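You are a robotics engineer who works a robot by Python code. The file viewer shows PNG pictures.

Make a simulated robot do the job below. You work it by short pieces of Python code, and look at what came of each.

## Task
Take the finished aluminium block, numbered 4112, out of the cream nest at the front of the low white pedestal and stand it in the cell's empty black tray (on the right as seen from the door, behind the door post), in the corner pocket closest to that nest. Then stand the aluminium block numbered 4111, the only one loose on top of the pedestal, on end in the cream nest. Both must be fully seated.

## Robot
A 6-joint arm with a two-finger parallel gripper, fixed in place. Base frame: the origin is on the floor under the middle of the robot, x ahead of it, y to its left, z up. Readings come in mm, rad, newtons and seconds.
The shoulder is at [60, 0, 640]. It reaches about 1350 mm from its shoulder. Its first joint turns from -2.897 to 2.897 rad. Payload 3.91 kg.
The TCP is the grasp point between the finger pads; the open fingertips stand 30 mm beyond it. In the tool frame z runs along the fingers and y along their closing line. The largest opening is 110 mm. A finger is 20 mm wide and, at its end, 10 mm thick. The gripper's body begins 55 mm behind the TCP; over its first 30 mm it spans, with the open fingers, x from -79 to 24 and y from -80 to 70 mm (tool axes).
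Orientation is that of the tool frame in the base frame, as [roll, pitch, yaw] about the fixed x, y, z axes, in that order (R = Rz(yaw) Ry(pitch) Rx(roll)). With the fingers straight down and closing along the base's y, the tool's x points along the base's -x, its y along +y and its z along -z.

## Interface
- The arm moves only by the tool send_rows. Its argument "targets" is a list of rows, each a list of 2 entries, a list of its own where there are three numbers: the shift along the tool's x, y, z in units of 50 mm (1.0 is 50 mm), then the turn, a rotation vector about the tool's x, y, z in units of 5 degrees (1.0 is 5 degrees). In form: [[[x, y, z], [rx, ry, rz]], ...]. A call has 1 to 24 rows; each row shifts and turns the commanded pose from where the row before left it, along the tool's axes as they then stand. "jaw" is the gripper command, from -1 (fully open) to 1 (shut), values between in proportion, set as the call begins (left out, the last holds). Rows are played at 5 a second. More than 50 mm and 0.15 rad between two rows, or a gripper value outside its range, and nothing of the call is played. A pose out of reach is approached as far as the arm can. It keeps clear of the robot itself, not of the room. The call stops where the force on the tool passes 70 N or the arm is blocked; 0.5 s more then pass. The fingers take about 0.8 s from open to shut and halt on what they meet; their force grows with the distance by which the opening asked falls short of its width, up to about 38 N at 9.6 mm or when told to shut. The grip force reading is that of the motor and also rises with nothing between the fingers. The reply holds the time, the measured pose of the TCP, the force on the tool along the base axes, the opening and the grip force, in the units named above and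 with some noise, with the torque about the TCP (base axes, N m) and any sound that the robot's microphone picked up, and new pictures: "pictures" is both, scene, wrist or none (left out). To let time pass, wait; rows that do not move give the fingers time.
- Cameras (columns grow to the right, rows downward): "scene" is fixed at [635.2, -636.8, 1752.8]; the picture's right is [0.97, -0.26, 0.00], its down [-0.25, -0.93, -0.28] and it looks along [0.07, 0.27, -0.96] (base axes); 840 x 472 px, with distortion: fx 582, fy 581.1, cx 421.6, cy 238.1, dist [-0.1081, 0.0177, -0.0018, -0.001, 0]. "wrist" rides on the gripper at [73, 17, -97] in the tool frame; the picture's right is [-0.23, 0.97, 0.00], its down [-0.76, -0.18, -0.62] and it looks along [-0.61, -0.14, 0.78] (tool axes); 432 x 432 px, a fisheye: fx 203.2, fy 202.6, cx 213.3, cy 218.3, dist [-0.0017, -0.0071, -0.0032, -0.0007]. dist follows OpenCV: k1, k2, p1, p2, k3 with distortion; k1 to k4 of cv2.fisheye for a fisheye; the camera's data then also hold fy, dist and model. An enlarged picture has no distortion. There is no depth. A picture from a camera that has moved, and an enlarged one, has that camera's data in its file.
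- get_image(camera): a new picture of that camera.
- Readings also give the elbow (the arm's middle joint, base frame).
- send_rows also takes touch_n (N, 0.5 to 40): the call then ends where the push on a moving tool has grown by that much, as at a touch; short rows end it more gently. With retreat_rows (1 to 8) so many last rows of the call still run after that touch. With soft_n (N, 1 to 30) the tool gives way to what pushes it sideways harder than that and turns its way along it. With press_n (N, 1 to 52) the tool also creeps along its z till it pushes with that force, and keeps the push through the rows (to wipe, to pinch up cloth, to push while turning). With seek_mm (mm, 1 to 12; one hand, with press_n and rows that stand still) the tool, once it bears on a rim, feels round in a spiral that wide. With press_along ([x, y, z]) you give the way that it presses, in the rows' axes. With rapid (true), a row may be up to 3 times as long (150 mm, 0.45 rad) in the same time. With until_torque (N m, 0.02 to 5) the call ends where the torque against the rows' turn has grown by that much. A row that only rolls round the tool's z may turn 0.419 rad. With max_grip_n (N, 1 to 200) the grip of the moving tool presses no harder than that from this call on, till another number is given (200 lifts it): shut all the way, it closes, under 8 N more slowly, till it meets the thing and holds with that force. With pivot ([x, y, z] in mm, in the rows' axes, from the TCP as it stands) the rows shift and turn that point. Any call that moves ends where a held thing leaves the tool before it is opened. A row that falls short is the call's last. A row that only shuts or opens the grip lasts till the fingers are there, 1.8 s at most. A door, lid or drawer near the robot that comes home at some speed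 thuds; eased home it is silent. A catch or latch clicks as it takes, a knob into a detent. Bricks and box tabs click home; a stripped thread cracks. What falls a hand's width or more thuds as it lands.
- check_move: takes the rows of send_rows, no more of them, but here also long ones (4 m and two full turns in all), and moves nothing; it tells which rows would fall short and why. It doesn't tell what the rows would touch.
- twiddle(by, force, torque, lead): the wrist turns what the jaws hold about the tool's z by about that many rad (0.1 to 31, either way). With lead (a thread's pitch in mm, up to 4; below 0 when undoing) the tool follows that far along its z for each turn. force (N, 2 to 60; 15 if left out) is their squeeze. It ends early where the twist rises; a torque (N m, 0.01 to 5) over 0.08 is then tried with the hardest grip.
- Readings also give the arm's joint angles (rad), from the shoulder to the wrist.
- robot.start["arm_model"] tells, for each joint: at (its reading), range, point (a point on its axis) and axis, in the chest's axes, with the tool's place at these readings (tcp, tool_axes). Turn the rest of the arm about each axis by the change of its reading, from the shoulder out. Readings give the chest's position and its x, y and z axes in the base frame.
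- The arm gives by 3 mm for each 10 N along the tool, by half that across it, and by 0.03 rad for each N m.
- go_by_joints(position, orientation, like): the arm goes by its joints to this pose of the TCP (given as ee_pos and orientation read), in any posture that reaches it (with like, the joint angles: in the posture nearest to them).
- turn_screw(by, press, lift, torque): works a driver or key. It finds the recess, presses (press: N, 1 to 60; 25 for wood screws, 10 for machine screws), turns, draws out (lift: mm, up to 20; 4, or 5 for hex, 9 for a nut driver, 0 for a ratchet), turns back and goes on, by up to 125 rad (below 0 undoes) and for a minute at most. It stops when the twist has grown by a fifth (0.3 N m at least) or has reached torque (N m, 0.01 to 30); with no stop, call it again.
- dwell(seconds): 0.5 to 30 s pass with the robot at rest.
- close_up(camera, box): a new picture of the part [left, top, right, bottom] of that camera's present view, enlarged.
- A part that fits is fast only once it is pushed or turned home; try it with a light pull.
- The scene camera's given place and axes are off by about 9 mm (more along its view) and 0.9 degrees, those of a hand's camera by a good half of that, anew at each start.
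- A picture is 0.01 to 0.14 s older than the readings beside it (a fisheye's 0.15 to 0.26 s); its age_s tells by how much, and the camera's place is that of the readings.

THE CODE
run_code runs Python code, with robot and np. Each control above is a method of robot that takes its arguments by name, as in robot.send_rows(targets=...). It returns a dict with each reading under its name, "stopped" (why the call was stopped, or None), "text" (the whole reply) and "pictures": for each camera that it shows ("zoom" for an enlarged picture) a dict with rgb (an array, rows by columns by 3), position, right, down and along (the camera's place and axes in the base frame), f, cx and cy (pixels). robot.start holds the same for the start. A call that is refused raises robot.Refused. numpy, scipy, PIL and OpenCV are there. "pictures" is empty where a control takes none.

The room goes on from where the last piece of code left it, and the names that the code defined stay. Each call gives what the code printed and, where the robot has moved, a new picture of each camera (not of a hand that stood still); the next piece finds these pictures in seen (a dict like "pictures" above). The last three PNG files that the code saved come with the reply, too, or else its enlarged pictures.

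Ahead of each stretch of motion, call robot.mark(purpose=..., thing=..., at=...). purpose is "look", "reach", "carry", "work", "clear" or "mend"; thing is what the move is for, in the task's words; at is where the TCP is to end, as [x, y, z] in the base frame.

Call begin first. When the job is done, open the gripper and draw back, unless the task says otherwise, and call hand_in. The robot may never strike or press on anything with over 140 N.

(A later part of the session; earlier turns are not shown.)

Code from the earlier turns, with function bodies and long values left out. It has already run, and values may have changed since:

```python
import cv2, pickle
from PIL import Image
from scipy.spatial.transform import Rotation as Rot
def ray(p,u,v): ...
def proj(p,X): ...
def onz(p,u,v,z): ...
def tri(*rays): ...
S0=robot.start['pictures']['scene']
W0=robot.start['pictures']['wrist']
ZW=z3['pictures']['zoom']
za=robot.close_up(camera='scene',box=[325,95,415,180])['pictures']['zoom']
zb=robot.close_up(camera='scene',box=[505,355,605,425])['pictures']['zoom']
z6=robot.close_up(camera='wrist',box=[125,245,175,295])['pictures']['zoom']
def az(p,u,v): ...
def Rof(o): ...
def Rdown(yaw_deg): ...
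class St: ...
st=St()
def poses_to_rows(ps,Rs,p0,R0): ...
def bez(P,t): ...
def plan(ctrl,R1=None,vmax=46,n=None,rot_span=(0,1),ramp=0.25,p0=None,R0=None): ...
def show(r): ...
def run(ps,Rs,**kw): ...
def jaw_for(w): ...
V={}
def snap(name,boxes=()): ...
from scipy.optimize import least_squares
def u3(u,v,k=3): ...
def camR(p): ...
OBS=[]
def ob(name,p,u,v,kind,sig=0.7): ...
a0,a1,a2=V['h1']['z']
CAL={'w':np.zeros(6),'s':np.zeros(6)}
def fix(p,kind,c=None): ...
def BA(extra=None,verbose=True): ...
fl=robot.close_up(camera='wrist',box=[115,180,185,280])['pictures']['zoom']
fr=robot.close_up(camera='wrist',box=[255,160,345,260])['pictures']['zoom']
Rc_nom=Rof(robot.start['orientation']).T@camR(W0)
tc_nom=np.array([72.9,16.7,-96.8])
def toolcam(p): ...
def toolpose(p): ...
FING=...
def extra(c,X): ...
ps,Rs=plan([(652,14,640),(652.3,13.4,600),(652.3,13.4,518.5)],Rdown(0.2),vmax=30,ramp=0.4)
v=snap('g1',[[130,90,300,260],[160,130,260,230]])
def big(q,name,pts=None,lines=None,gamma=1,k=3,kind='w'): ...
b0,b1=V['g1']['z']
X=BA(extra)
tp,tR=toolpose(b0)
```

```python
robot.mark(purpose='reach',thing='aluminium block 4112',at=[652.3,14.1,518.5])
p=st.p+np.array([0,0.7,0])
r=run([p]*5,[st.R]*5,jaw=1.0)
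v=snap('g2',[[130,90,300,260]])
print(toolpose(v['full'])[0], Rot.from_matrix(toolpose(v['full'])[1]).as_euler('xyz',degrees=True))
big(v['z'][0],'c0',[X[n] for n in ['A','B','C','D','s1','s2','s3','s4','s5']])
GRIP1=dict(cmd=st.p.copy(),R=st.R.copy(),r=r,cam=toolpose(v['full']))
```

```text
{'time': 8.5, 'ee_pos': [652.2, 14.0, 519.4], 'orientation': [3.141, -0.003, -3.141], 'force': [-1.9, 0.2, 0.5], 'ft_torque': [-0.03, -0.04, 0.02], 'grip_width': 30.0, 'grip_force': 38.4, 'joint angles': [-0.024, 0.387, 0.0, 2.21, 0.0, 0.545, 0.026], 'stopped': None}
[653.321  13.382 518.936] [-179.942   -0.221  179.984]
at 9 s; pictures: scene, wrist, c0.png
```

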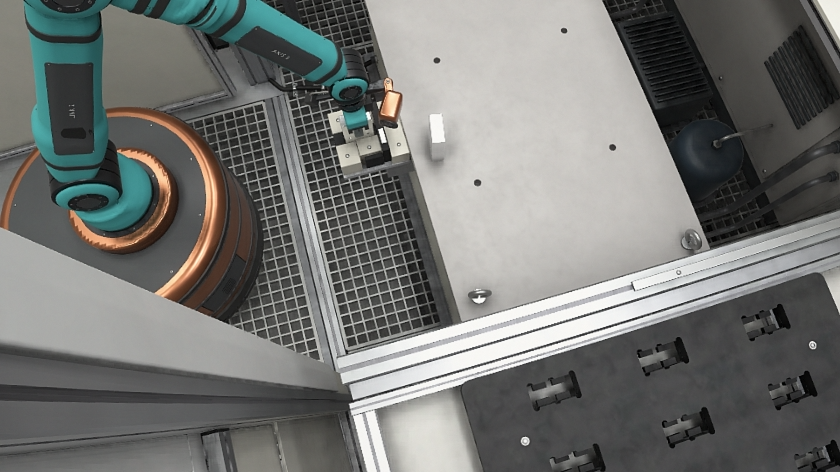

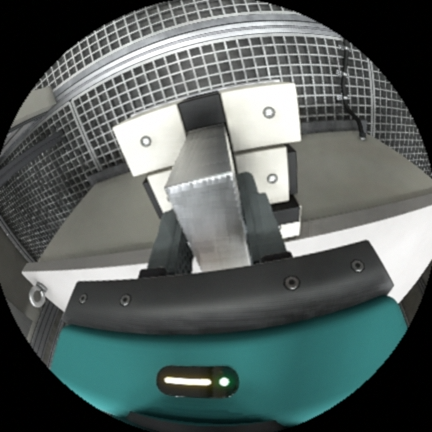

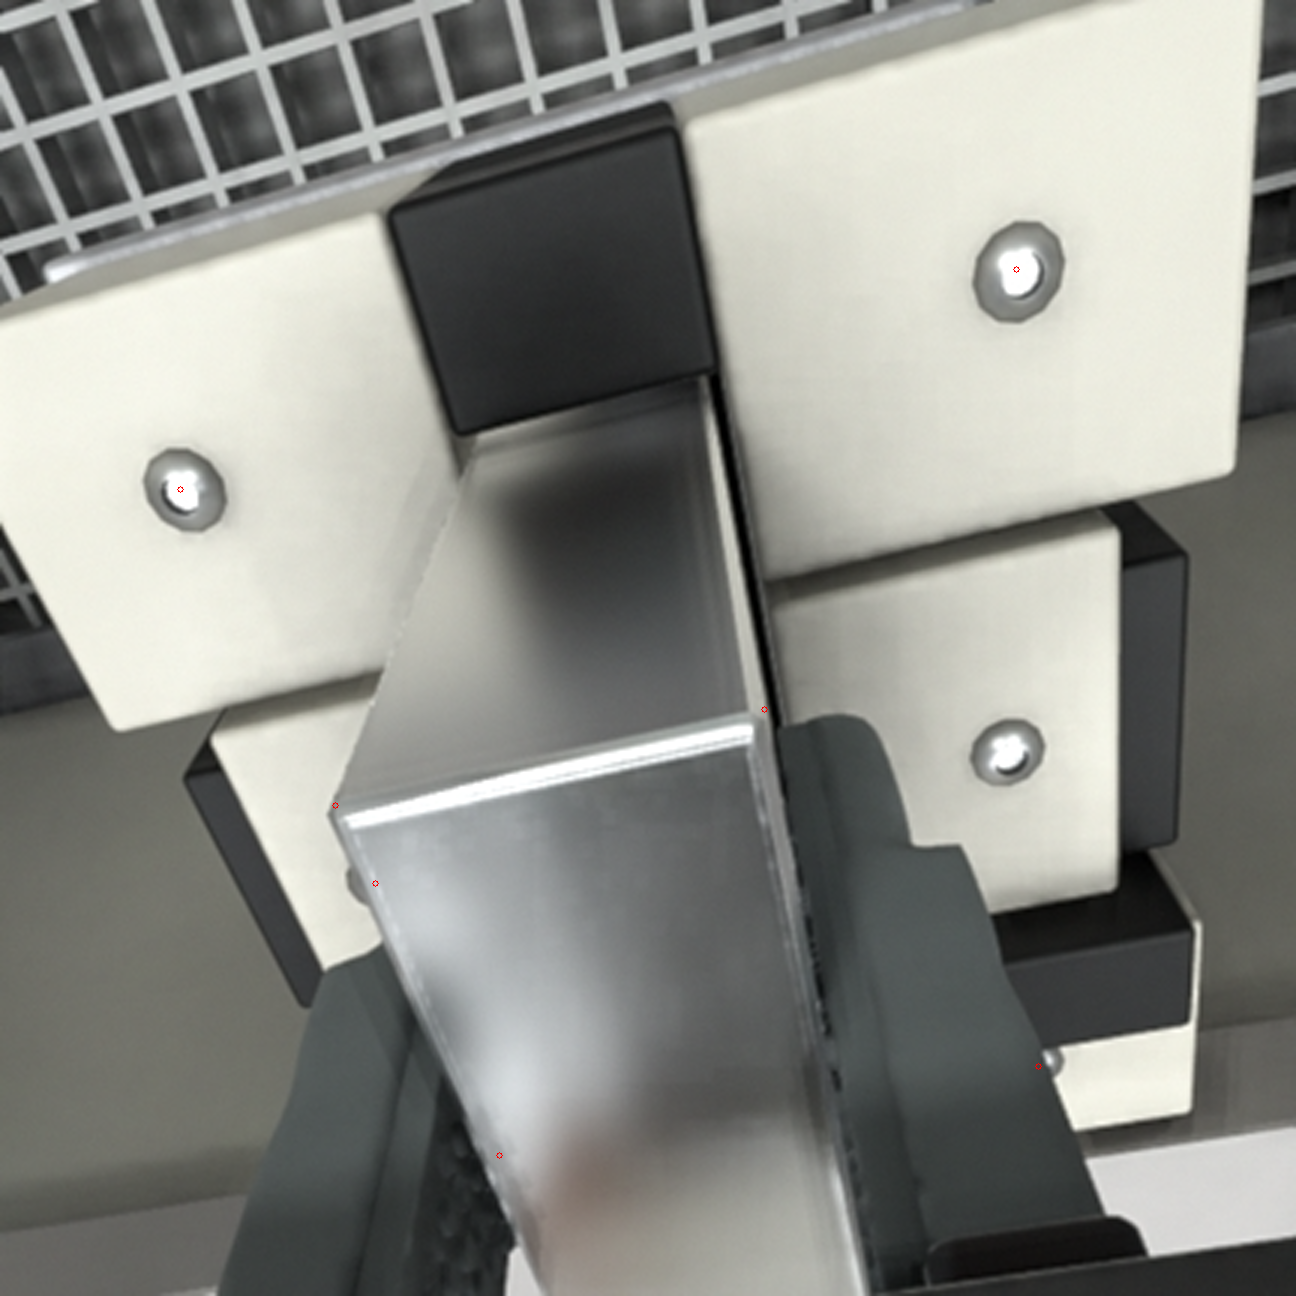

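```python
zbf=fix(zb,'s')
E=[onz(zbf,*q,882.5) for q in [(246,187),(297,372),(520,107),(578,291)]]
print(E,np.mean(E,0))
print('ears',tri(ray(zbf,246,187),ray(fix(z6,'w'),297,213)),tri(ray(zbf,297,372),ray(fix(z6,'w'),205,222)))
o1,d1=az(fix(S0,'s'),100,272);o2,d2=az(fix(W0,'w'),480/3,470/3)
t=np.linalg.solve(np.stack([d1,-d2],1),o2-o1);POST=o1+t[0]*d1;print('post corner',POST)
pk=np.mean(E,0)
def chk(p,R):
    rows=poses_to_rows([st.p+np.array([0,0,400.]),np.array(p,float)],[st.R,R],st.p,st.R)
    return robot.check_move(targets=rows)['text']
for zz in [930,940,950,960,970,980,1000]:
    print(zz,chk([pk[0],pk[1],zz],Rdown(0)))
```

```text
[array([ 789.002, -653.625,  882.5  ]), array([ 787.357, -694.298,  882.5  ]), array([ 854.039, -653.439,  882.5  ]), array([ 853.109, -694.567,  882.5  ])] [ 820.877 -673.982  882.5  ]
ears (array([ 789.002, -653.45 ,  883.136]), [0.2, 0.2]) (array([ 787.243, -694.426,  882.552]), [0.17, 0.17])
post corner [ 441.465 -499.532]
930 every row is in reach
940 every row is in reach
950 every row is in reach
960 would fall short: row 2 (row 2: the arm is stretched; short by 4.0 mm and 0.0 rad; another posture of the arm reaches the last pose)
970 would fall short: row 2 (row 2: joint 5 at its end (1 is at the shoulder); short by 10.0 mm and 0.0 rad; no clear posture reaches the last pose from here; it does with the tool turned by [-0.367, -0.367, 0.0] rad about the base axes)
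980 would fall short: row 2 (row 2: joint 5 at its end (1 is at the shoulder); short by 16.0 mm and 0.0 rad; no clear posture reaches the last pose from here; it does with the tool turned by [-0.367, -0.367, 0.0] rad about the base axes)
1000 would fall short: row 2 (row 2: joint 5 at its end (1 is at the shoulder); short by 27.0 mm and 0.0 rad; no clear posture reaches the last pose from here; it does with the tool turned by [-0.367, -0.367, 0.0] rad about the base axes)
at 9 s; pictures: scene, wrist
```

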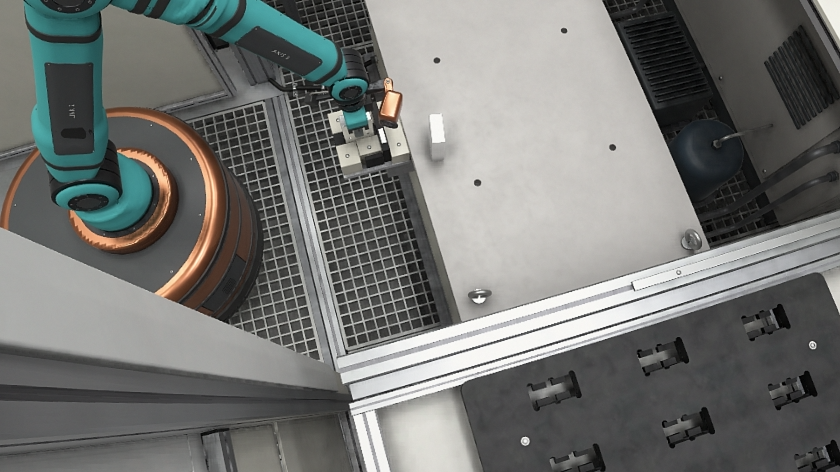

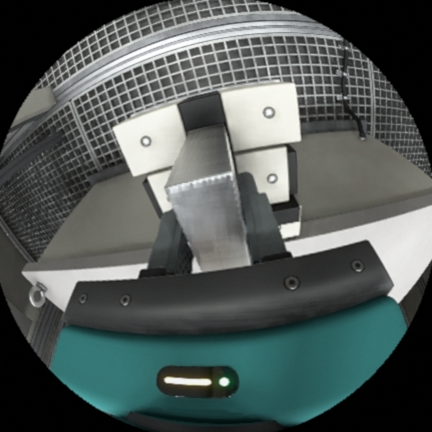

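```python
AM=robot.start['arm_model'];CH=np.array(robot.start['chest position']);CA=np.array(robot.start['chest axes']).T
def fk(q):
    pts=np.array(AM['point']+[AM['tcp']],float);ax=np.array(AM['axis'],float);R=np.array(AM['tool_axes']).T
    for i in range(7):
        if i==2: continue
        Q=Rot.from_rotvec(ax[i]/np.linalg.norm(ax[i])*(q[i]-AM['at'][i])).as_matrix()
        pts[i+1:]=(pts[i+1:]-pts[i])@Q.T+pts[i]; ax[i+1:]=ax[i+1:]@Q.T; R=Q@R
    return pts@CA.T+CH, CA@R
def ik(p,R,q0):
    idx=[0,1,3,4,5,6]
    def f(x):
        q=np.zeros(7);q[idx]=x;P,Q=fk(q);return np.r_[P[-1]-p,200*Rot.from_matrix(Q.T@R).as_rotvec()]
    s_=least_squares(f,np.array(q0)[idx]);q=np.zeros(7);q[idx]=s_.x;return q,np.abs(s_.fun).max()
print(fk(st.last['joint angles'])[0][-1])
def Rlean(th,yaw=0): return Rot.from_euler('z',yaw,degrees=True).as_matrix()@Rot.from_euler('y',-th,degrees=True).as_matrix()@Rdown(0)
print(Rlean(15)[:,2])
def postclear(P):
    d=[]
    for a,b in zip(P[:-1],P[1:]):
        for t in np.linspace(0,1,30): d.append(np.linalg.norm((a+(b-a)*t)[:2]-POST))
    return min(d)
for th in [8,10,12,15,18,20]:
    for zz in [935,965,985,1000,1020]:
        q,e=ik(np.array([pk[0],pk[1],zz]),Rlean(th),[.75,.7,0,.7,0,1.8,-.75])
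        print(th,zz,q.round(2),round(e,1),round(postclear(fk(q)[0])),chk([pk[0],pk[1],zz],Rlean(th))[:70])
H=V['h1']['full']
Image.fromarray(H['rgb'][40:200,0:160]).resize((1280,1280),Image.BICUBIC).save('hp.png')
zb2=robot.close_up(camera='scene',box=[520,365,590,415])['pictures']['zoom']
big(zb2,'pk',gamma=0.6,k=2,kind='s')
```

```text
[649.936  14.368 521.794]
[ 0.259  0.    -0.966]
8 935 [ 0.74  0.81  0.    0.63  0.09  1.61 -0.74] 0.0 109 every row is in reach
8 965 [ 0.74  0.84  0.    0.51  0.1   1.69 -0.73] 0.0 109 every row is in reach
8 985 [ 0.74  0.88  0.    0.39  0.1   1.77 -0.72] 0.0 109 every row is in reach
8 1000 [ 0.74  0.97  0.    0.19  0.1   1.88 -0.71] 0.0 109 would fall short: row 2 (row 2: the arm is stretched; short by 3.0 mm 
8 1020 [ 0.74  0.96  0.    0.16  0.1   1.89 -0.71] 3.8 109 would fall short: row 2 (row 2: the arm is stretched; short by 16.0 mm
10 935 [ 0.75  0.79  0.    0.66  0.12  1.56 -0.74] 0.0 106 every row is in reach
10 965 [ 0.75  0.81  0.    0.56  0.12  1.64 -0.73] 0.0 106 every row is in reach
10 985 [ 0.75  0.85  0.    0.46  0.12  1.71 -0.73] 0.0 106 every row is in reach
10 1000 [ 0.75  0.88  0.    0.35  0.12  1.77 -0.72] 0.0 106 every row is in reach
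10 1020 [ 0.75  0.96  0.    0.16  0.13  1.88 -0.7 ] 1.9 106 would fall short: row 2 (row 2: the arm is stretched; short by 10.0 mm
12 935 [ 0.75  0.77  0.    0.7   0.14  1.52 -0.75] 0.0 104 every row is in reach
12 965 [ 0.75  0.79  0.    0.6   0.14  1.6  -0.74] 0.0 103 every row is in reach
12 985 [ 0.75  0.82  0.    0.51  0.14  1.66 -0.73] 0.0 103 every row is in reach
12 1000 [ 0.75  0.85  0.    0.43  0.14  1.71 -0.72] 0.0 103 every row is in reach
12 1020 [ 0.75  0.94  0.    0.2   0.15  1.84 -0.7 ] 0.0 103 every row is in reach
15 935 [ 0.76  0.74  0.    0.75  0.18  1.46 -0.76] 0.0 99 every row is in reach
15 965 [ 0.76  0.76  0.    0.66  0.18  1.53 -0.75] 0.0 99 every row is in reach
15 985 [ 0.76  0.78  0.    0.59  0.18  1.58 -0.74] 0.0 99 every row is in reach
15 1000 [ 0.76  0.8   0.    0.52  0.18  1.63 -0.73] 0.0 99 every row is in reach
15 1020 [ 0.76  0.84  0.    0.4   0.18  1.7  -0.72] 0.0 99 every row is in reach
18 935 [ 0.77  0.72  0.    0.8   0.22  1.4  -0.78] 0.0 94 every row is in reach
18 965 [ 0.77  0.74  0.    0.71  0.22  1.47 -0.77] 0.0 94 every row is in reach
18 985 [ 0.77  0.75  0.    0.65  0.22  1.51 -0.76] 0.0 95 every row is in reach
18 1000 [ 0.77  0.77  0.    0.59  0.22  1.56 -0.75] 0.0 94 every row is in reach
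18 1020 [ 0.77  0.8   0.    0.5   0.22  1.62 -0.73] 0.0 94 every row is in reach
20 935 [ 0.77  0.71  0.    0.83  0.25  1.36 -0.8 ] 0.0 91 every row is in reach
20 965 [ 0.77  0.72  0.    0.75  0.24  1.42 -0.78] 0.0 91 every row is in reach
20 985 [ 0.77  0.73  0.    0.69  0.24  1.47 -0.77] 0.0 91 every row is in reach
20 1000 [ 0.77  0.75  0.    0.63  0.24  1.51 -0.76] 0.0 91 every row is in reach
20 1020 [ 0.77  0.77  0.    0.55  0.24  1.57 -0.74] 0.0 91 every row is in reach
at 9 s; pictures: scene, wrist, hp.png, pk.png
```

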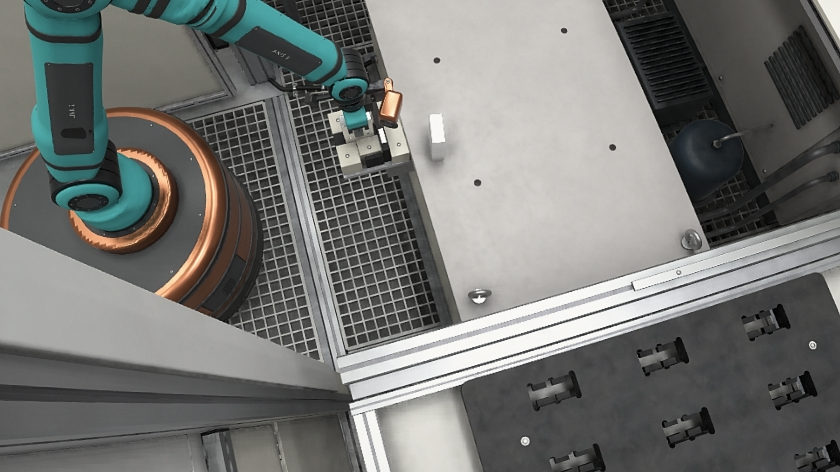

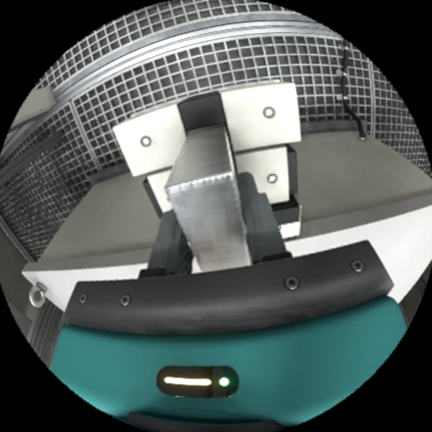

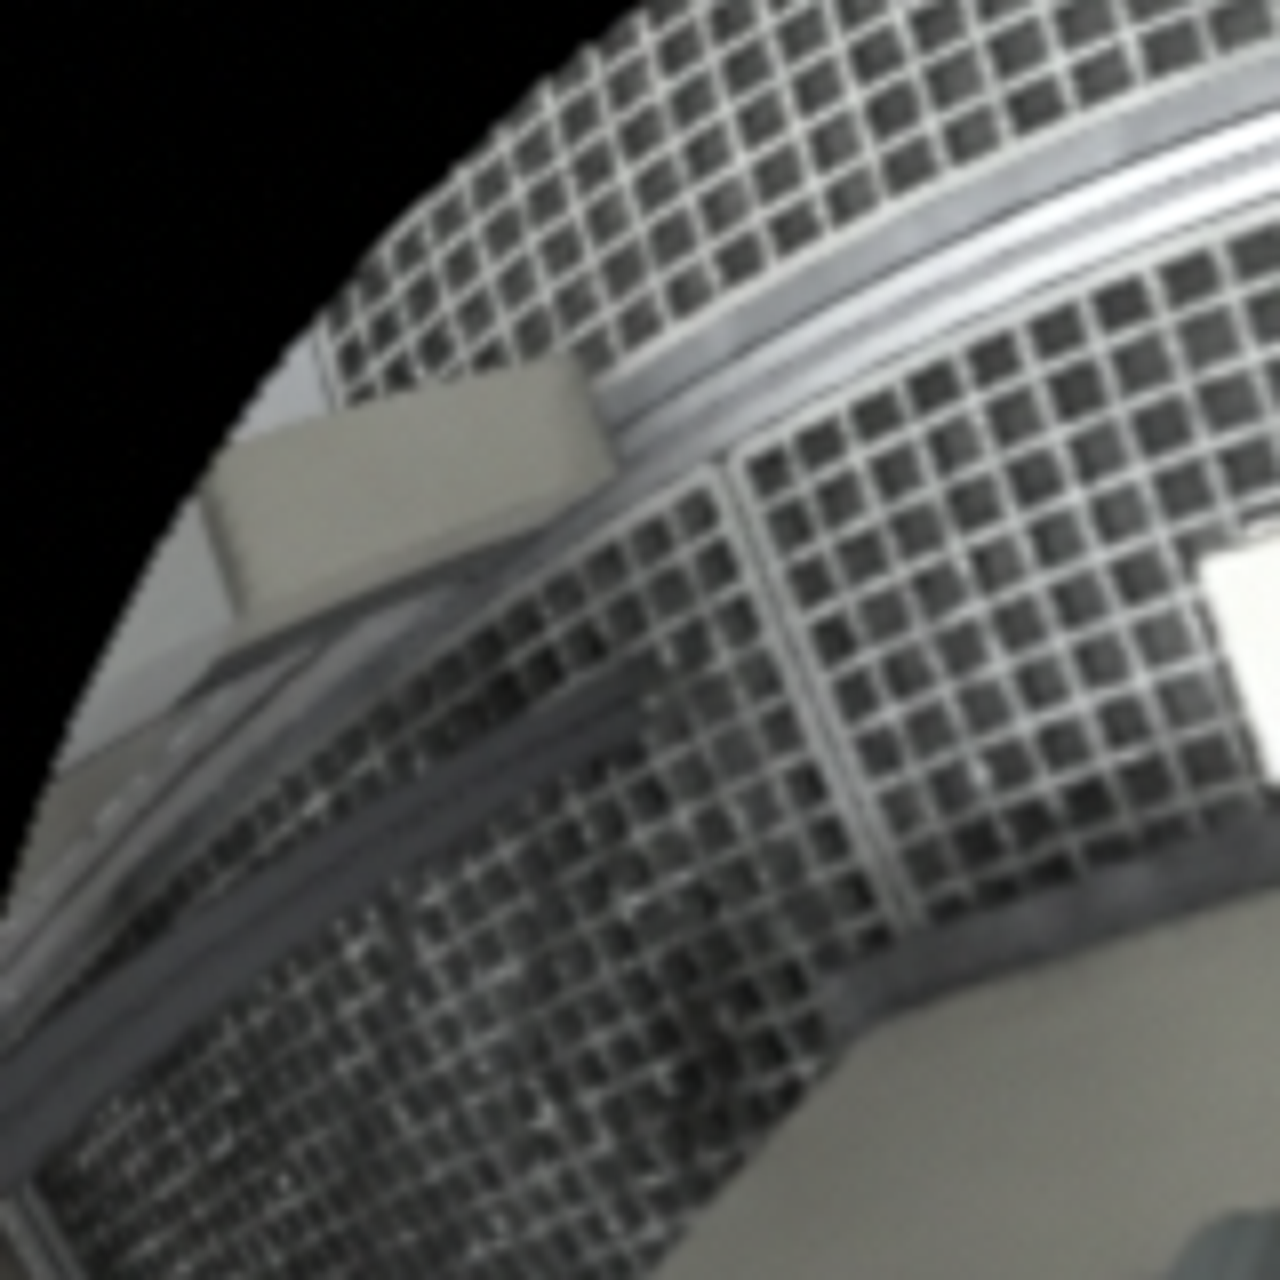

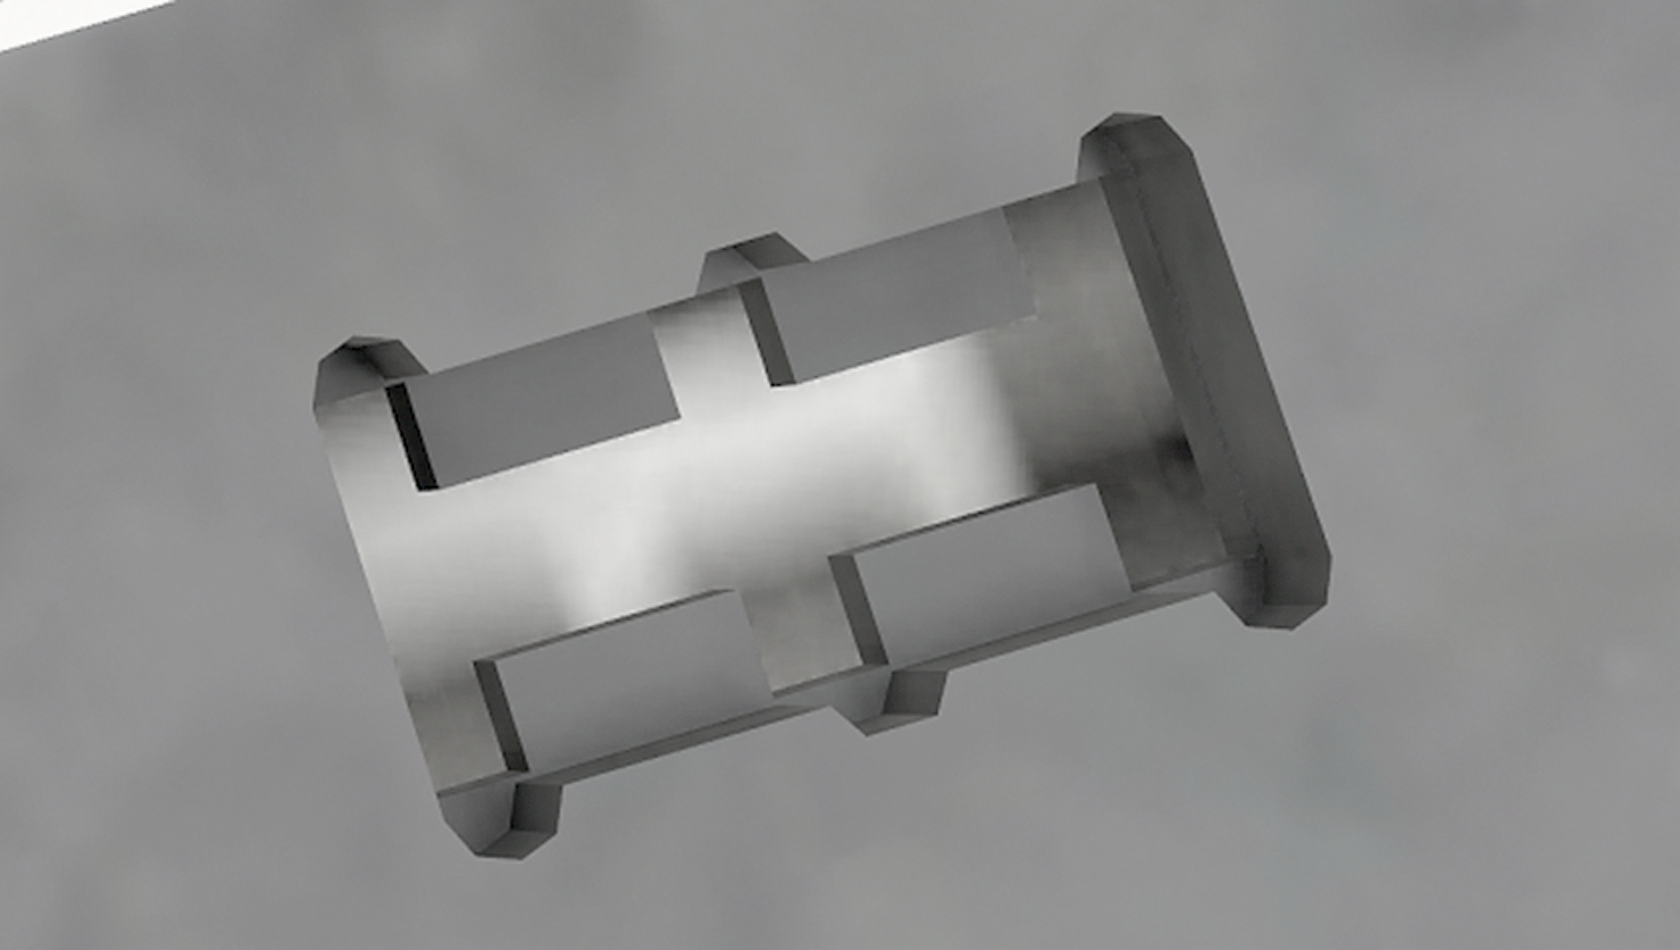

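```python
zq=fix(zb2,'s')
def P2(u,v,z): return onz(zq,*u3(u,v,2),z)
zt=882.7
for nm,pp in dict(left=[(315,410),(440,800)],right=[(1192,152),(1332,555)],top=[(430,373),(1077,185)],bot=[(562,785),(1213,591)]).items(): print(nm,[P2(*q,zt) for q in pp])
xr=P2(1262,353,zt)[0]
for nm,q in dict(padlevel=(1195,365),floor=(1163,367)).items():
    o,d=ray(zq,*u3(*q,2)); print(nm,o+d*(xr-o[0])/d[0])
# post corner from the hover view as well
o3,d3=az(fix(H,'w'),(400+.5)/8-.5,40+(578+.5)/8-.5)
for (oa,da) in [(o1,d1),(o2,d2)]:
    t=np.linalg.solve(np.stack([da,-d3],1),o3-oa);print('post',oa+t[0]*da)
print(robot.check_move(targets=poses_to_rows([st.p+np.array([0,0,-4.])],[Rlean(13)],st.p,st.R))['text'])
```

```text
left [array([ 783.821, -657.887,  882.7  ]), array([ 783.965, -688.901,  882.7  ])]
right [array([ 858.165, -657.56 ,  882.7  ]), array([ 858.389, -690.049,  882.7  ])]
top [array([ 793.59 , -657.611,  882.7  ]), array([ 848.38 , -657.542,  882.7  ])]
bot [array([ 793.636, -690.39 ,  882.7  ]), array([ 848.319, -690.135,  882.7  ])]
padlevel [ 858.291 -674.201  861.673]
floor [ 858.291 -674.075  851.66 ]
post [ 448.209 -504.482]
post [ 447.658 -506.88 ]
every row is in reach
at 9 s; pictures: scene, wrist
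```

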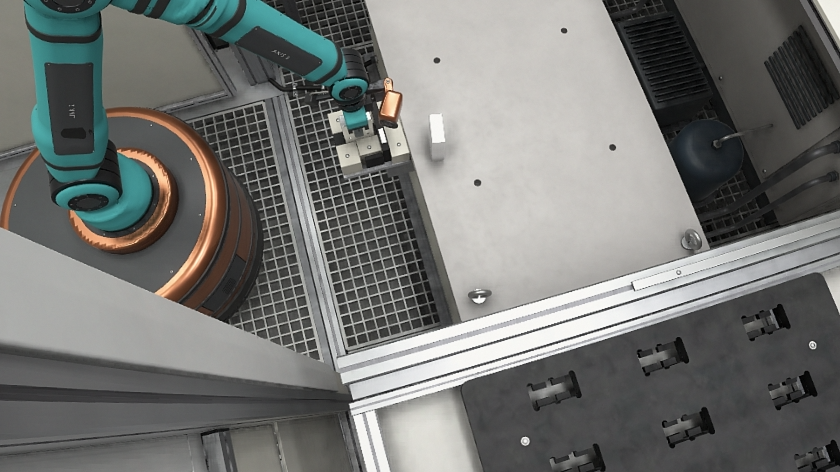

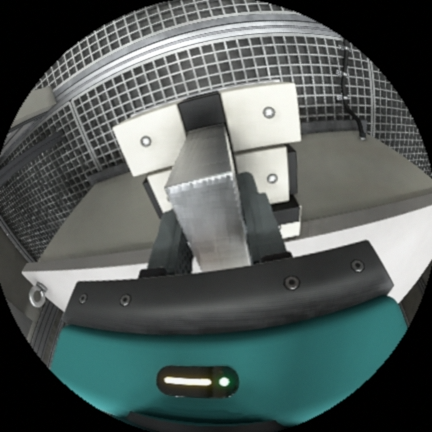

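```python
robot.mark(purpose='mend',thing='aluminium block 4112',at=[652.5,14.1,510.5])
ps,Rs=plan([(652.5,14.1,510.5)],Rlean(13,0.2),n=4,ramp=0.4)
r=run([st.p]*2+ps,[st.R]*2+Rs,jaw=jaw_for(44))
v=snap('g3',[[130,90,300,260]])
print(toolpose(v['full'])[0], Rot.from_matrix(toolpose(v['full'])[1]).as_euler('xyz',degrees=True))
big(v['z'][0],'c0',[X[n] for n in ['A','B','C','D','s1','s2','s3','s4','s5','s6'] if n in X])
```

```text
{'time': 10.4, 'ee_pos': [653.5, 13.6, 512.2], 'orientation': [-3.14, 0.222, -3.141], 'force': [0.0, 0.1, -0.6], 'ft_torque': [0.03, -0.01, -0.02], 'grip_width': 43.9, 'grip_force': 0.1, 'joint angles': [-0.026, 0.36, 0.0, 2.302, -0.028, 0.255, 0.052], 'stopped': None}
[654.103  13.166 510.834] [-179.806   12.628 -179.941]
at 10 s; pictures: scene, wrist, c0.png
```

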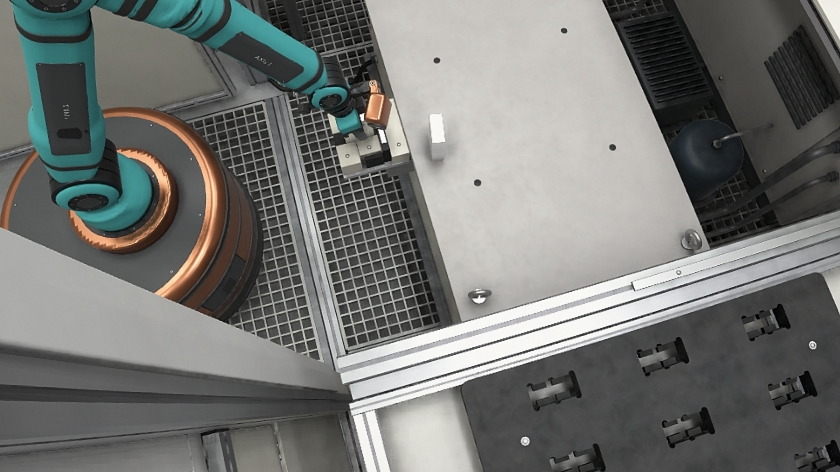

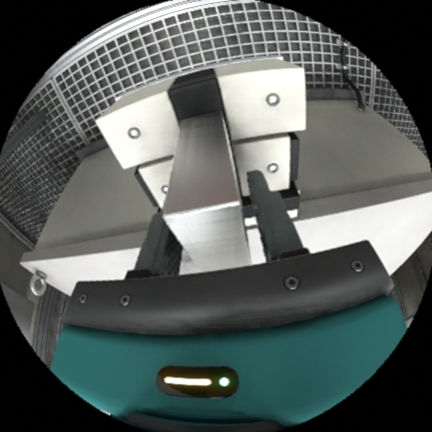

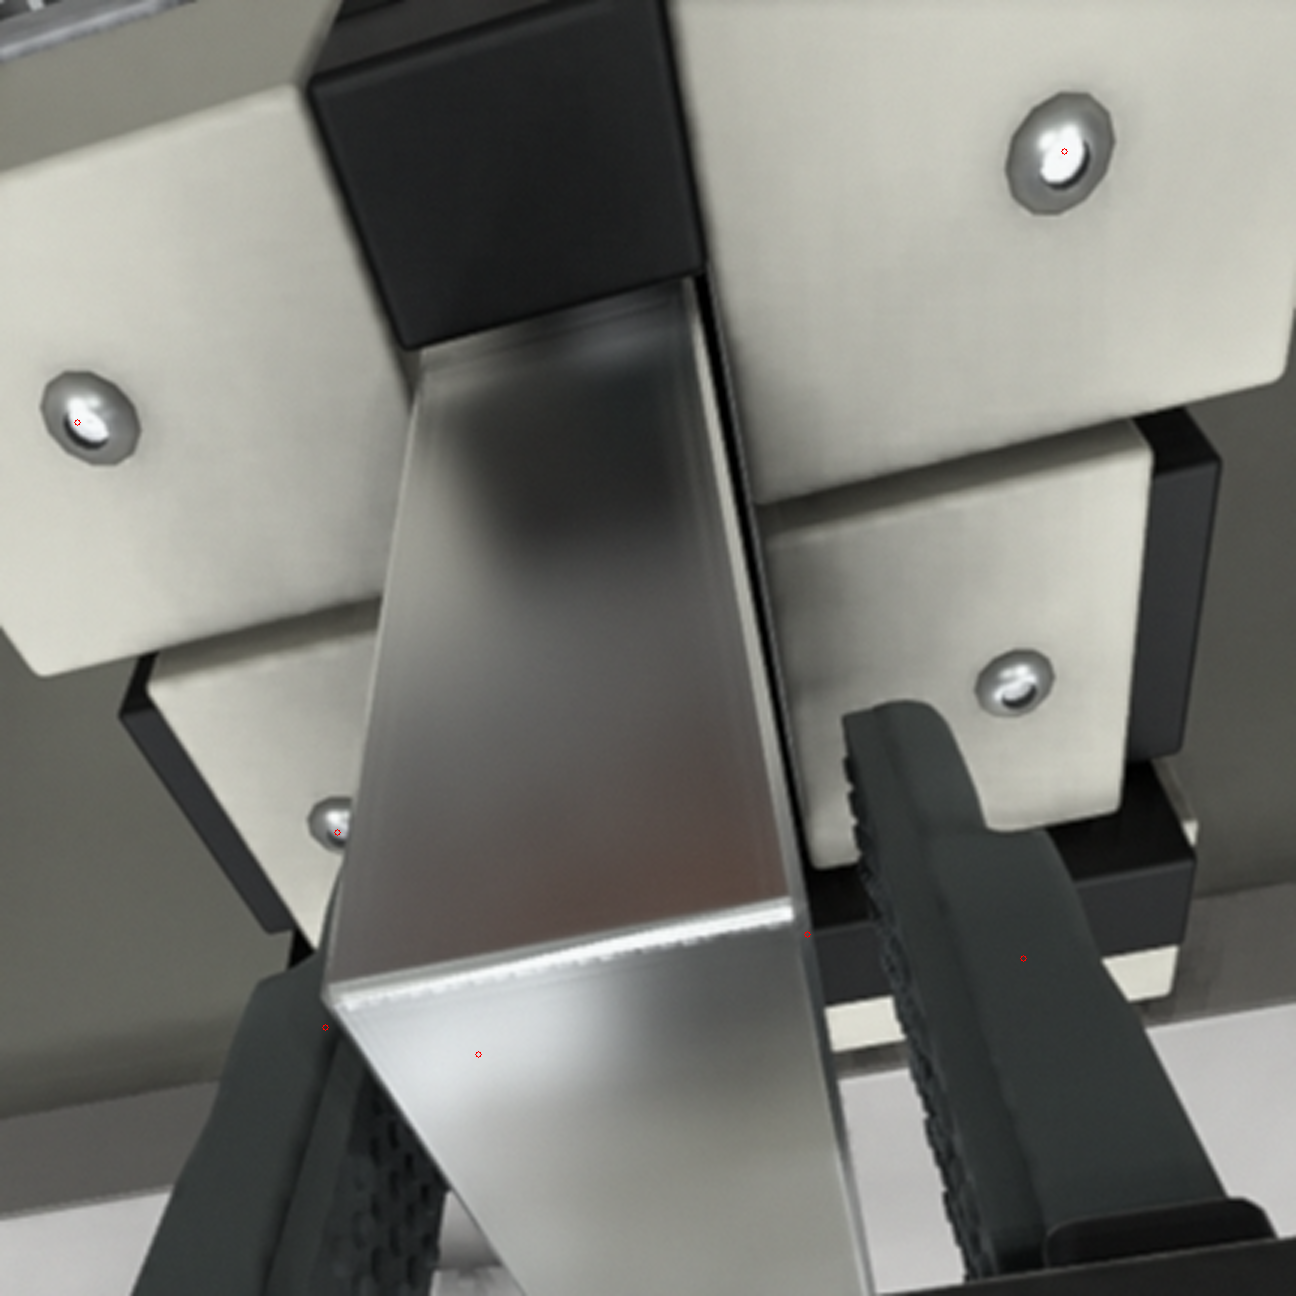

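```python
robot.mark(purpose='reach',thing='aluminium block 4112',at=[652.5,14.1,510.5])
r=run([st.p]*3,[st.R]*3,jaw=1.0)
v=snap('g4',[[130,90,300,260]])
GRIP2=dict(cmd=st.p.copy(),R=st.R.copy(),r=r,cam=toolpose(v['full']))
print(toolpose(v['full'])[0], Rot.from_matrix(toolpose(v['full'])[1]).as_euler('xyz',degrees=True))
if r['grip_force']>30 and 26<r['grip_width']<33:
    robot.mark(purpose='carry',thing='aluminium block 4112',at=[652.5,14.1,585])
    ps,Rs=plan([(652.5,14.1,585)],None,n=7,ramp=0.5)
    r=run(ps,Rs)
    v=snap('l1',[[130,70,300,240],[160,90,250,180]])
    print(toolpose(v['full'])[0], Rot.from_matrix(toolpose(v['full'])[1]).as_euler('xyz',degrees=True))
    big(v['z'][0],'c0');big(v['z'][1],'c1')
```

```text
{'time': 11.4, 'ee_pos': [653.6, 13.7, 512.1], 'orientation': [-3.14, 0.225, -3.141], 'force': [2.6, -1.2, 0.2], 'ft_torque': [0.0, -0.11, 0.0], 'grip_width': 29.9, 'grip_force': 37.7, 'joint angles': [-0.026, 0.36, 0.0, 2.304, -0.03, 0.25, 0.054], 'stopped': None}
[653.381  13.232 510.566] [-179.874   12.908 -179.972]
{'time': 13.2, 'ee_pos': [653.7, 13.5, 588.7], 'orientation': [-3.14, 0.223, -3.141], 'force': [-0.4, 1.0, -5.8], 'ft_torque': [-0.04, 0.0, 0.01], 'grip_width': 29.9, 'grip_force': 38.6, 'joint angles': [-0.026, 0.237, 0.0, 2.272, -0.021, 0.405, 0.044], 'stopped': None}
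[651.939  12.337 587.379] [-179.883   12.731 -179.979]
at 13 s; pictures: scene, wrist, c0.png, c1.png
```

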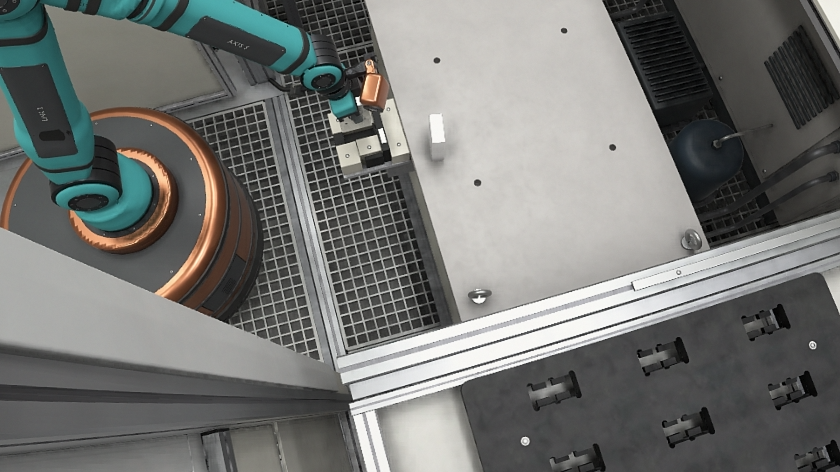

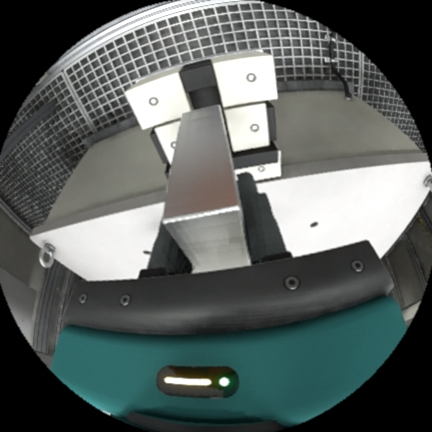

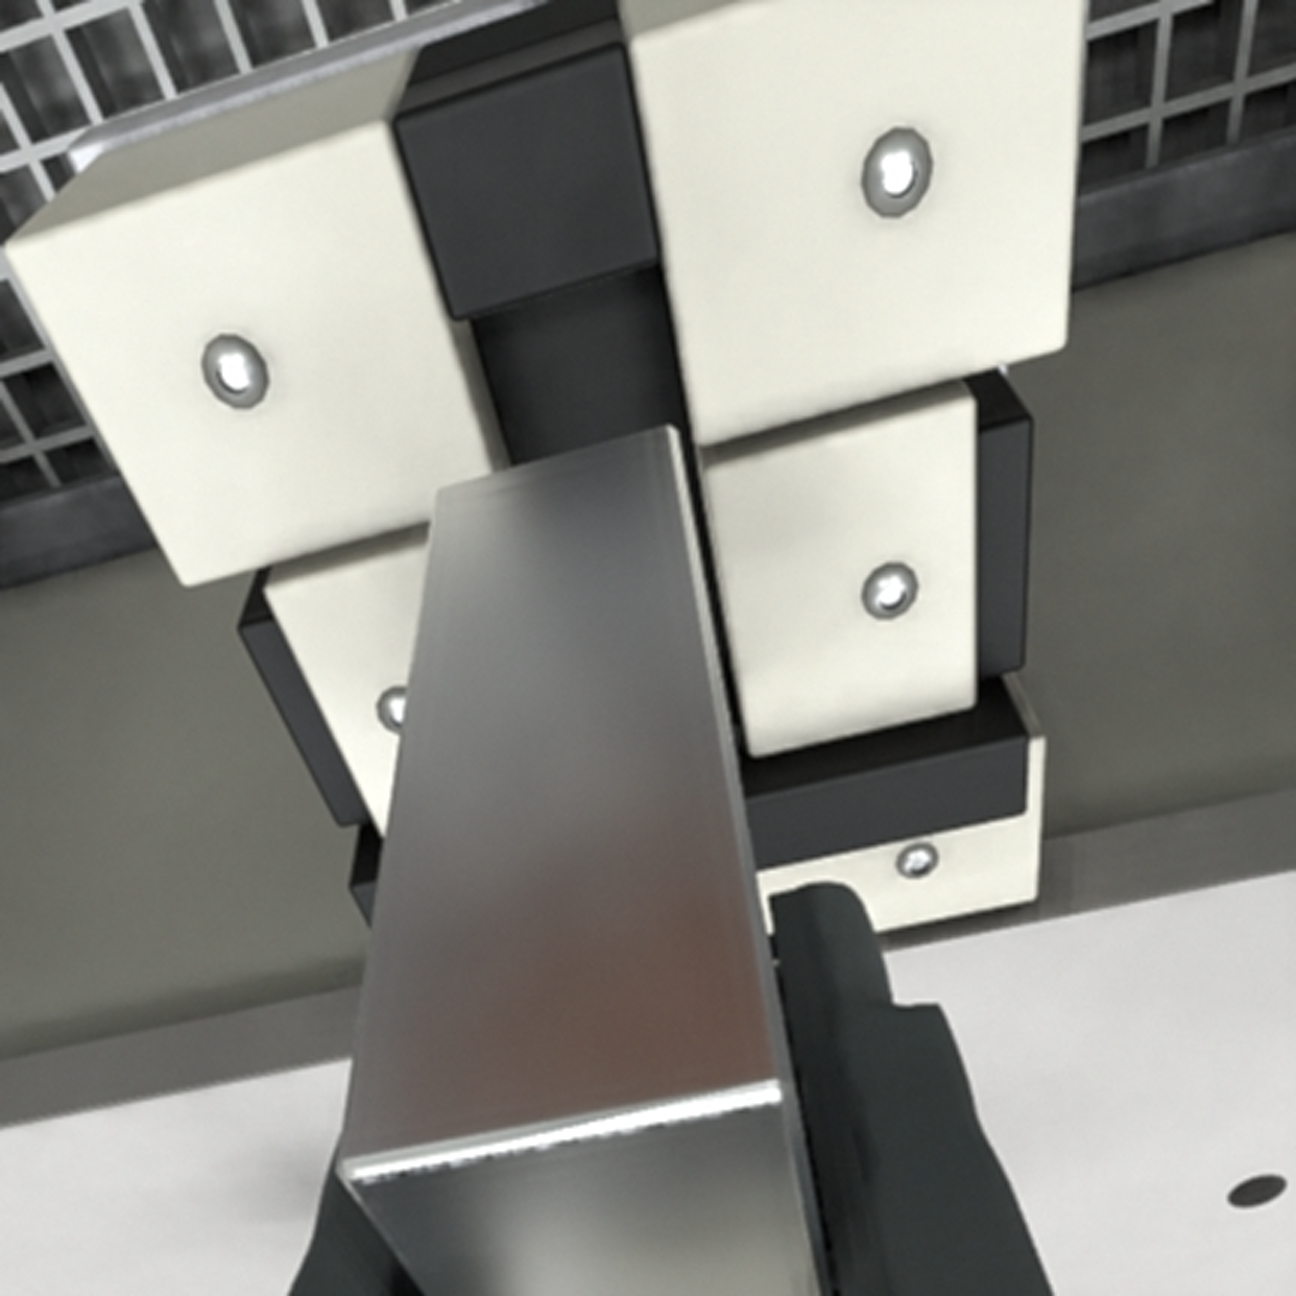

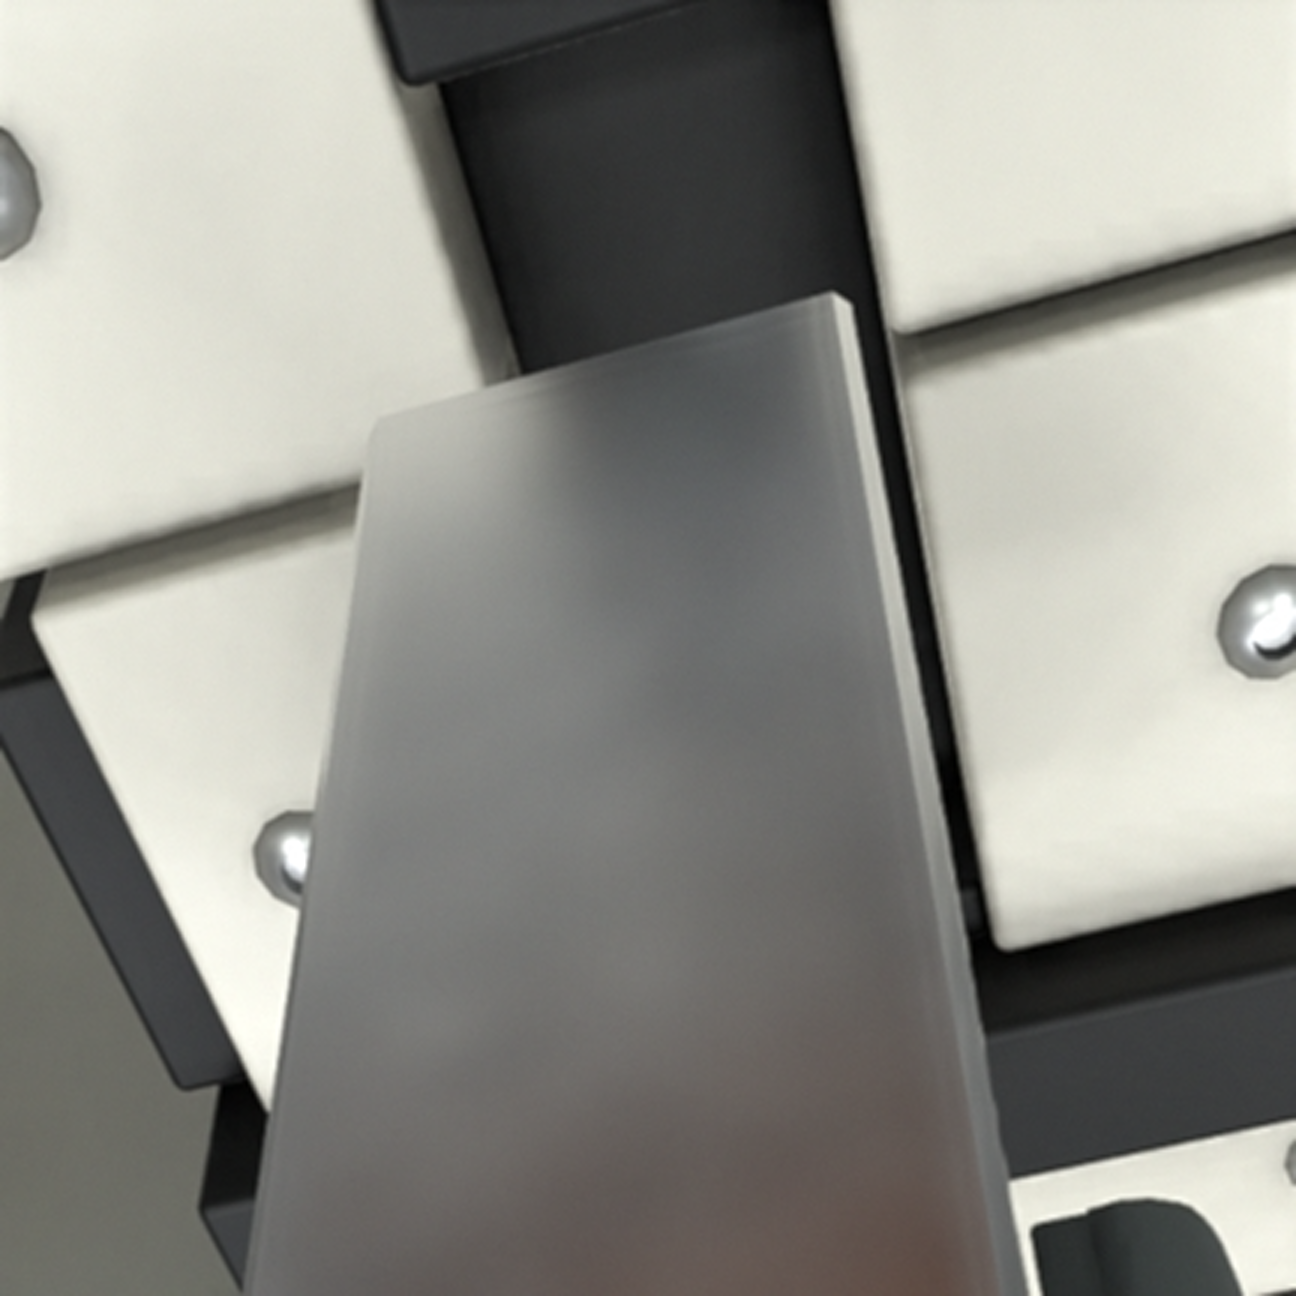

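```python
g3z=V['g3']['z'][0];g2z=V['g2']['z'][0];l1z,l1y=V['l1']['z']
for n_,q in dict(s1=(90,417),s3=(1060,153),s6=(1015,682),k3=(703,268),k4=(405,350),c1=(38,679),c3=(1284,378),c3i=(757,505),m1=(814,870),m2=(1152,455)).items(): ob(n_,g3z,*u3(*q),'w',1.0)
for n_,q in dict(s1=(185,489),s3=(1018,272),s6=(1008,751)).items(): ob(n_,g2z,*u3(*q),'w',1.0)
for n_,q in dict(s1=(235,371),s3=(897,172),s6=(889,590),s4=(916,860),k3=(660,262),k4=(454,320),c1=(185,589),c3=(1066,347),c3i=(699,446),m1=(751,758),m2=(976,398),ph3=(1256,1190)).items(): ob(n_,l1z,*u3(*q),'w',0.8)
OBS[:]=[o for o in OBS if o[0] not in('k1','k2') and not(o[0]=='B' and o[4]=='s')]
print('--- camera place as reported'); X=BA(extra); CALa={k:v.copy() for k,v in CAL.items()}; Xa=X; OBSa=list(OBS)
# alternative: camera place from the TCP reading
def fromee(p,r):
    Rt=Rof(r['orientation']);q=dict(p);q['position']=np.array(r['ee_pos'])+Rt@tc_nom;M=Rt@Rc_nom;q['right'],q['down'],q['along']=M[:,0],M[:,1],M[:,2];return q
owner={id(ZW):robot.start,id(z6):robot.start,id(W0):robot.start}
for k,v in V.items():
    for q in v['z']: owner[id(q)]=v['r']
alt={}
OBS[:]=[(o[0],alt.setdefault(id(o[1]),fromee(o[1],owner[id(o[1])])),)+o[2:] if o[4]=='w' else o for o in OBSa]
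print('--- camera place from TCP reading'); Xb=BA(extra); CALb={k:v.copy() for k,v in CAL.items()}
```

```text
--- camera place as reported
w [-1.199 -2.893  6.972] [-0.474 -0.297 -0.113]
s [-5.078  1.948  6.353] [-0.432  0.247  0.424]
rms 0.9748460005724007 big [('s1', 'w', array([ 2.2, -0.2])), ('A', 'w', array([ 1.2, -2.6])), ('D', 'w', array([-2.1, -0.1])), ('s1', 'w', array([-3.4,  0. ])), ('k4', 'w', array([-2.3, -0.4])), ('s1', 'w', array([4.4, 1.3])), ('s3', 'w', array([-0.1,  2.3])), ('k4', 'w', array([3.1, 1.4])), ('c1', 'w', array([ 3.9, -0. ]))]
s1 [613.692 -36.142 453.249]
s2 [669.341 -31.429 459.277]
s3 [613.298  63.    453.514]
s6 [669.09   58.336 458.316]
s4 [740.917  63.482 444.529]
s5 [741.256 -36.363 444.458]
D [617.651  -0.513 537.351]
A [617.38   28.213 537.151]
B [688.35   28.046 537.353]
C [688.279  -0.722 537.415]
e [ 805.407 -103.07   553.642]
f [817.302 -33.333 553.577]
g [846.417 -37.954 553.623]
h [ 834.29  -108.268  553.688]
eb [ 806.025 -102.572  449.463]
ts [ 759.561 -730.902  881.646]
ph1 [ 895.826 -185.878  449.457]
ph2 [1246.185 -184.142  449.468]
ph3 [895.947 163.642 449.482]
k3 [615.355  28.94  453.057]
k4 [615.415  -1.956 452.781]
c1 [642.324 -61.416 450.77 ]
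c3 [640.763  87.56  452.427]
c3i [640.604  30.485 453.365]
m1 [695.949  30.219 457.708]
m2 [641.956  72.374 458.886]
--- camera place from TCP reading
w [-2.036 -0.95  -0.428] [-0.244 -0.307  0.009]
s [-9.87   3.039  5.944] [-0.287  0.165  0.597]
rms 1.1577475899851952 big [('s1', 'w', array([3.6, 0.2])), ('D', 'w', array([ 2.3, -1.1])), ('A', 'w', array([ 2.2, -0.2])), ('A', 'w', array([ 0.6, -2.3])), ('C', 'w', array([-2.1,  0.5])), ('D', 'w', array([-2.4,  0.1])), ('k3', 'w', array([3.4, 1.5])), ('c3i', 'w', array([2.3, 0.2])), ('s1', 'w', array([-1.5,  3.1])), ('s3', 'w', array([-2.3, -1.9])), ('s6', 'w', array([-1.1, -2.5])), ('k3', 'w', array([-1.6, -2.6])), ('c1', 'w', array([ 0.3, -2.5])), ('c3', 'w', array([-3.1, -2.7])), ('c3i', 'w', array([-0.4, -2.5])), ('m1', 'w', array([-0.7, -2.8])), ('m2', 'w', array([-3.3, -2.8]))]
s1 [608.639 -35.012 461.088]
s2 [663.75  -30.652 467.75 ]
s3 [608.409  63.805 461.262]
s6 [664.551  59.198 465.085]
s4 [735.274  63.875 453.167]
s5 [735.229 -35.735 453.044]
D [612.654   0.241 545.427]
A [612.429  28.741 545.29 ]
B [682.966  28.374 545.482]
C [682.845  -0.295 545.509]
e [ 799.191 -102.48   561.131]
f [811.233 -33.097 561.087]
g [840.157 -37.764 561.114]
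h [ 827.886 -107.712  561.154]
eb [ 799.529 -101.775  457.59 ]
ts [ 751.962 -727.697  888.906]
ph1 [ 888.668 -184.998  457.594]
ph2 [1236.844 -184.284  457.604]
ph3 [890.004 163.803 457.631]
k3 [611.411  29.871 457.049]
k4 [611.275  -1.624 457.151]
c1 [637.813 -61.358 456.442]
c3 [636.324  88.615 458.888]
c3i [636.533  31.359 458.628]
m1 [691.395  30.952 464.272]
m2 [637.616  73.358 465.109]
at 13 s; pictures: none, as the robot has not moved
```

```python
OBS[:]=OBSa; CAL.update({k:v.copy() for k,v in CALa.items()}); X=Xa
q1=robot.close_up(camera='wrist',box=[175,90,230,130])['pictures']['zoom']
q2=robot.close_up(camera='wrist',box=[155,170,250,250])['pictures']['zoom']
# block in the tool frame: frame B has x along width (toward camera), y thickness, z down; origin at the bottom face's centre
def blockpts(par,P):
    x,y,z,pitch=par[:4]; R=Rot.from_euler('y',pitch,degrees=True).as_matrix()
    return np.array(P,float)@R.T+np.array([x,y,z])
tp,tR=GRIP2['cam']
ctr=np.mean([X[n] for n in 'ABCD'],0); bb=tR.T@(ctr-[0,0,104]-tp); dn=tR.T@np.array([0,0,-1.]); print(bb,dn)
par0=np.r_[bb[0],0,bb[2],np.degrees(np.arctan2(dn[0],dn[2]))];print(par0)
def wire(par,W=72,T=30,Hh=104):
    return [blockpts(par,[(W/2,-T/2,0),(W/2,T/2,0),(W/2,T/2,-Hh),(W/2,-T/2,-Hh),(W/2,-T/2,0)]),blockpts(par,[(W/2,T/2,-Hh),(0,T/2,-Hh)]),blockpts(par,[(W/2,-T/2,-Hh),(0,-T/2,-Hh)])]
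big(toolcam(q1),'d1',lines=wire(par0));big(toolcam(q2),'d2',lines=wire(par0))
```

```text
[17.71   0.69  75.192] [0.223 0.002 0.975]
[17.71   0.    75.192 12.908]
at 13 s; pictures: d1.png, d2.png
```

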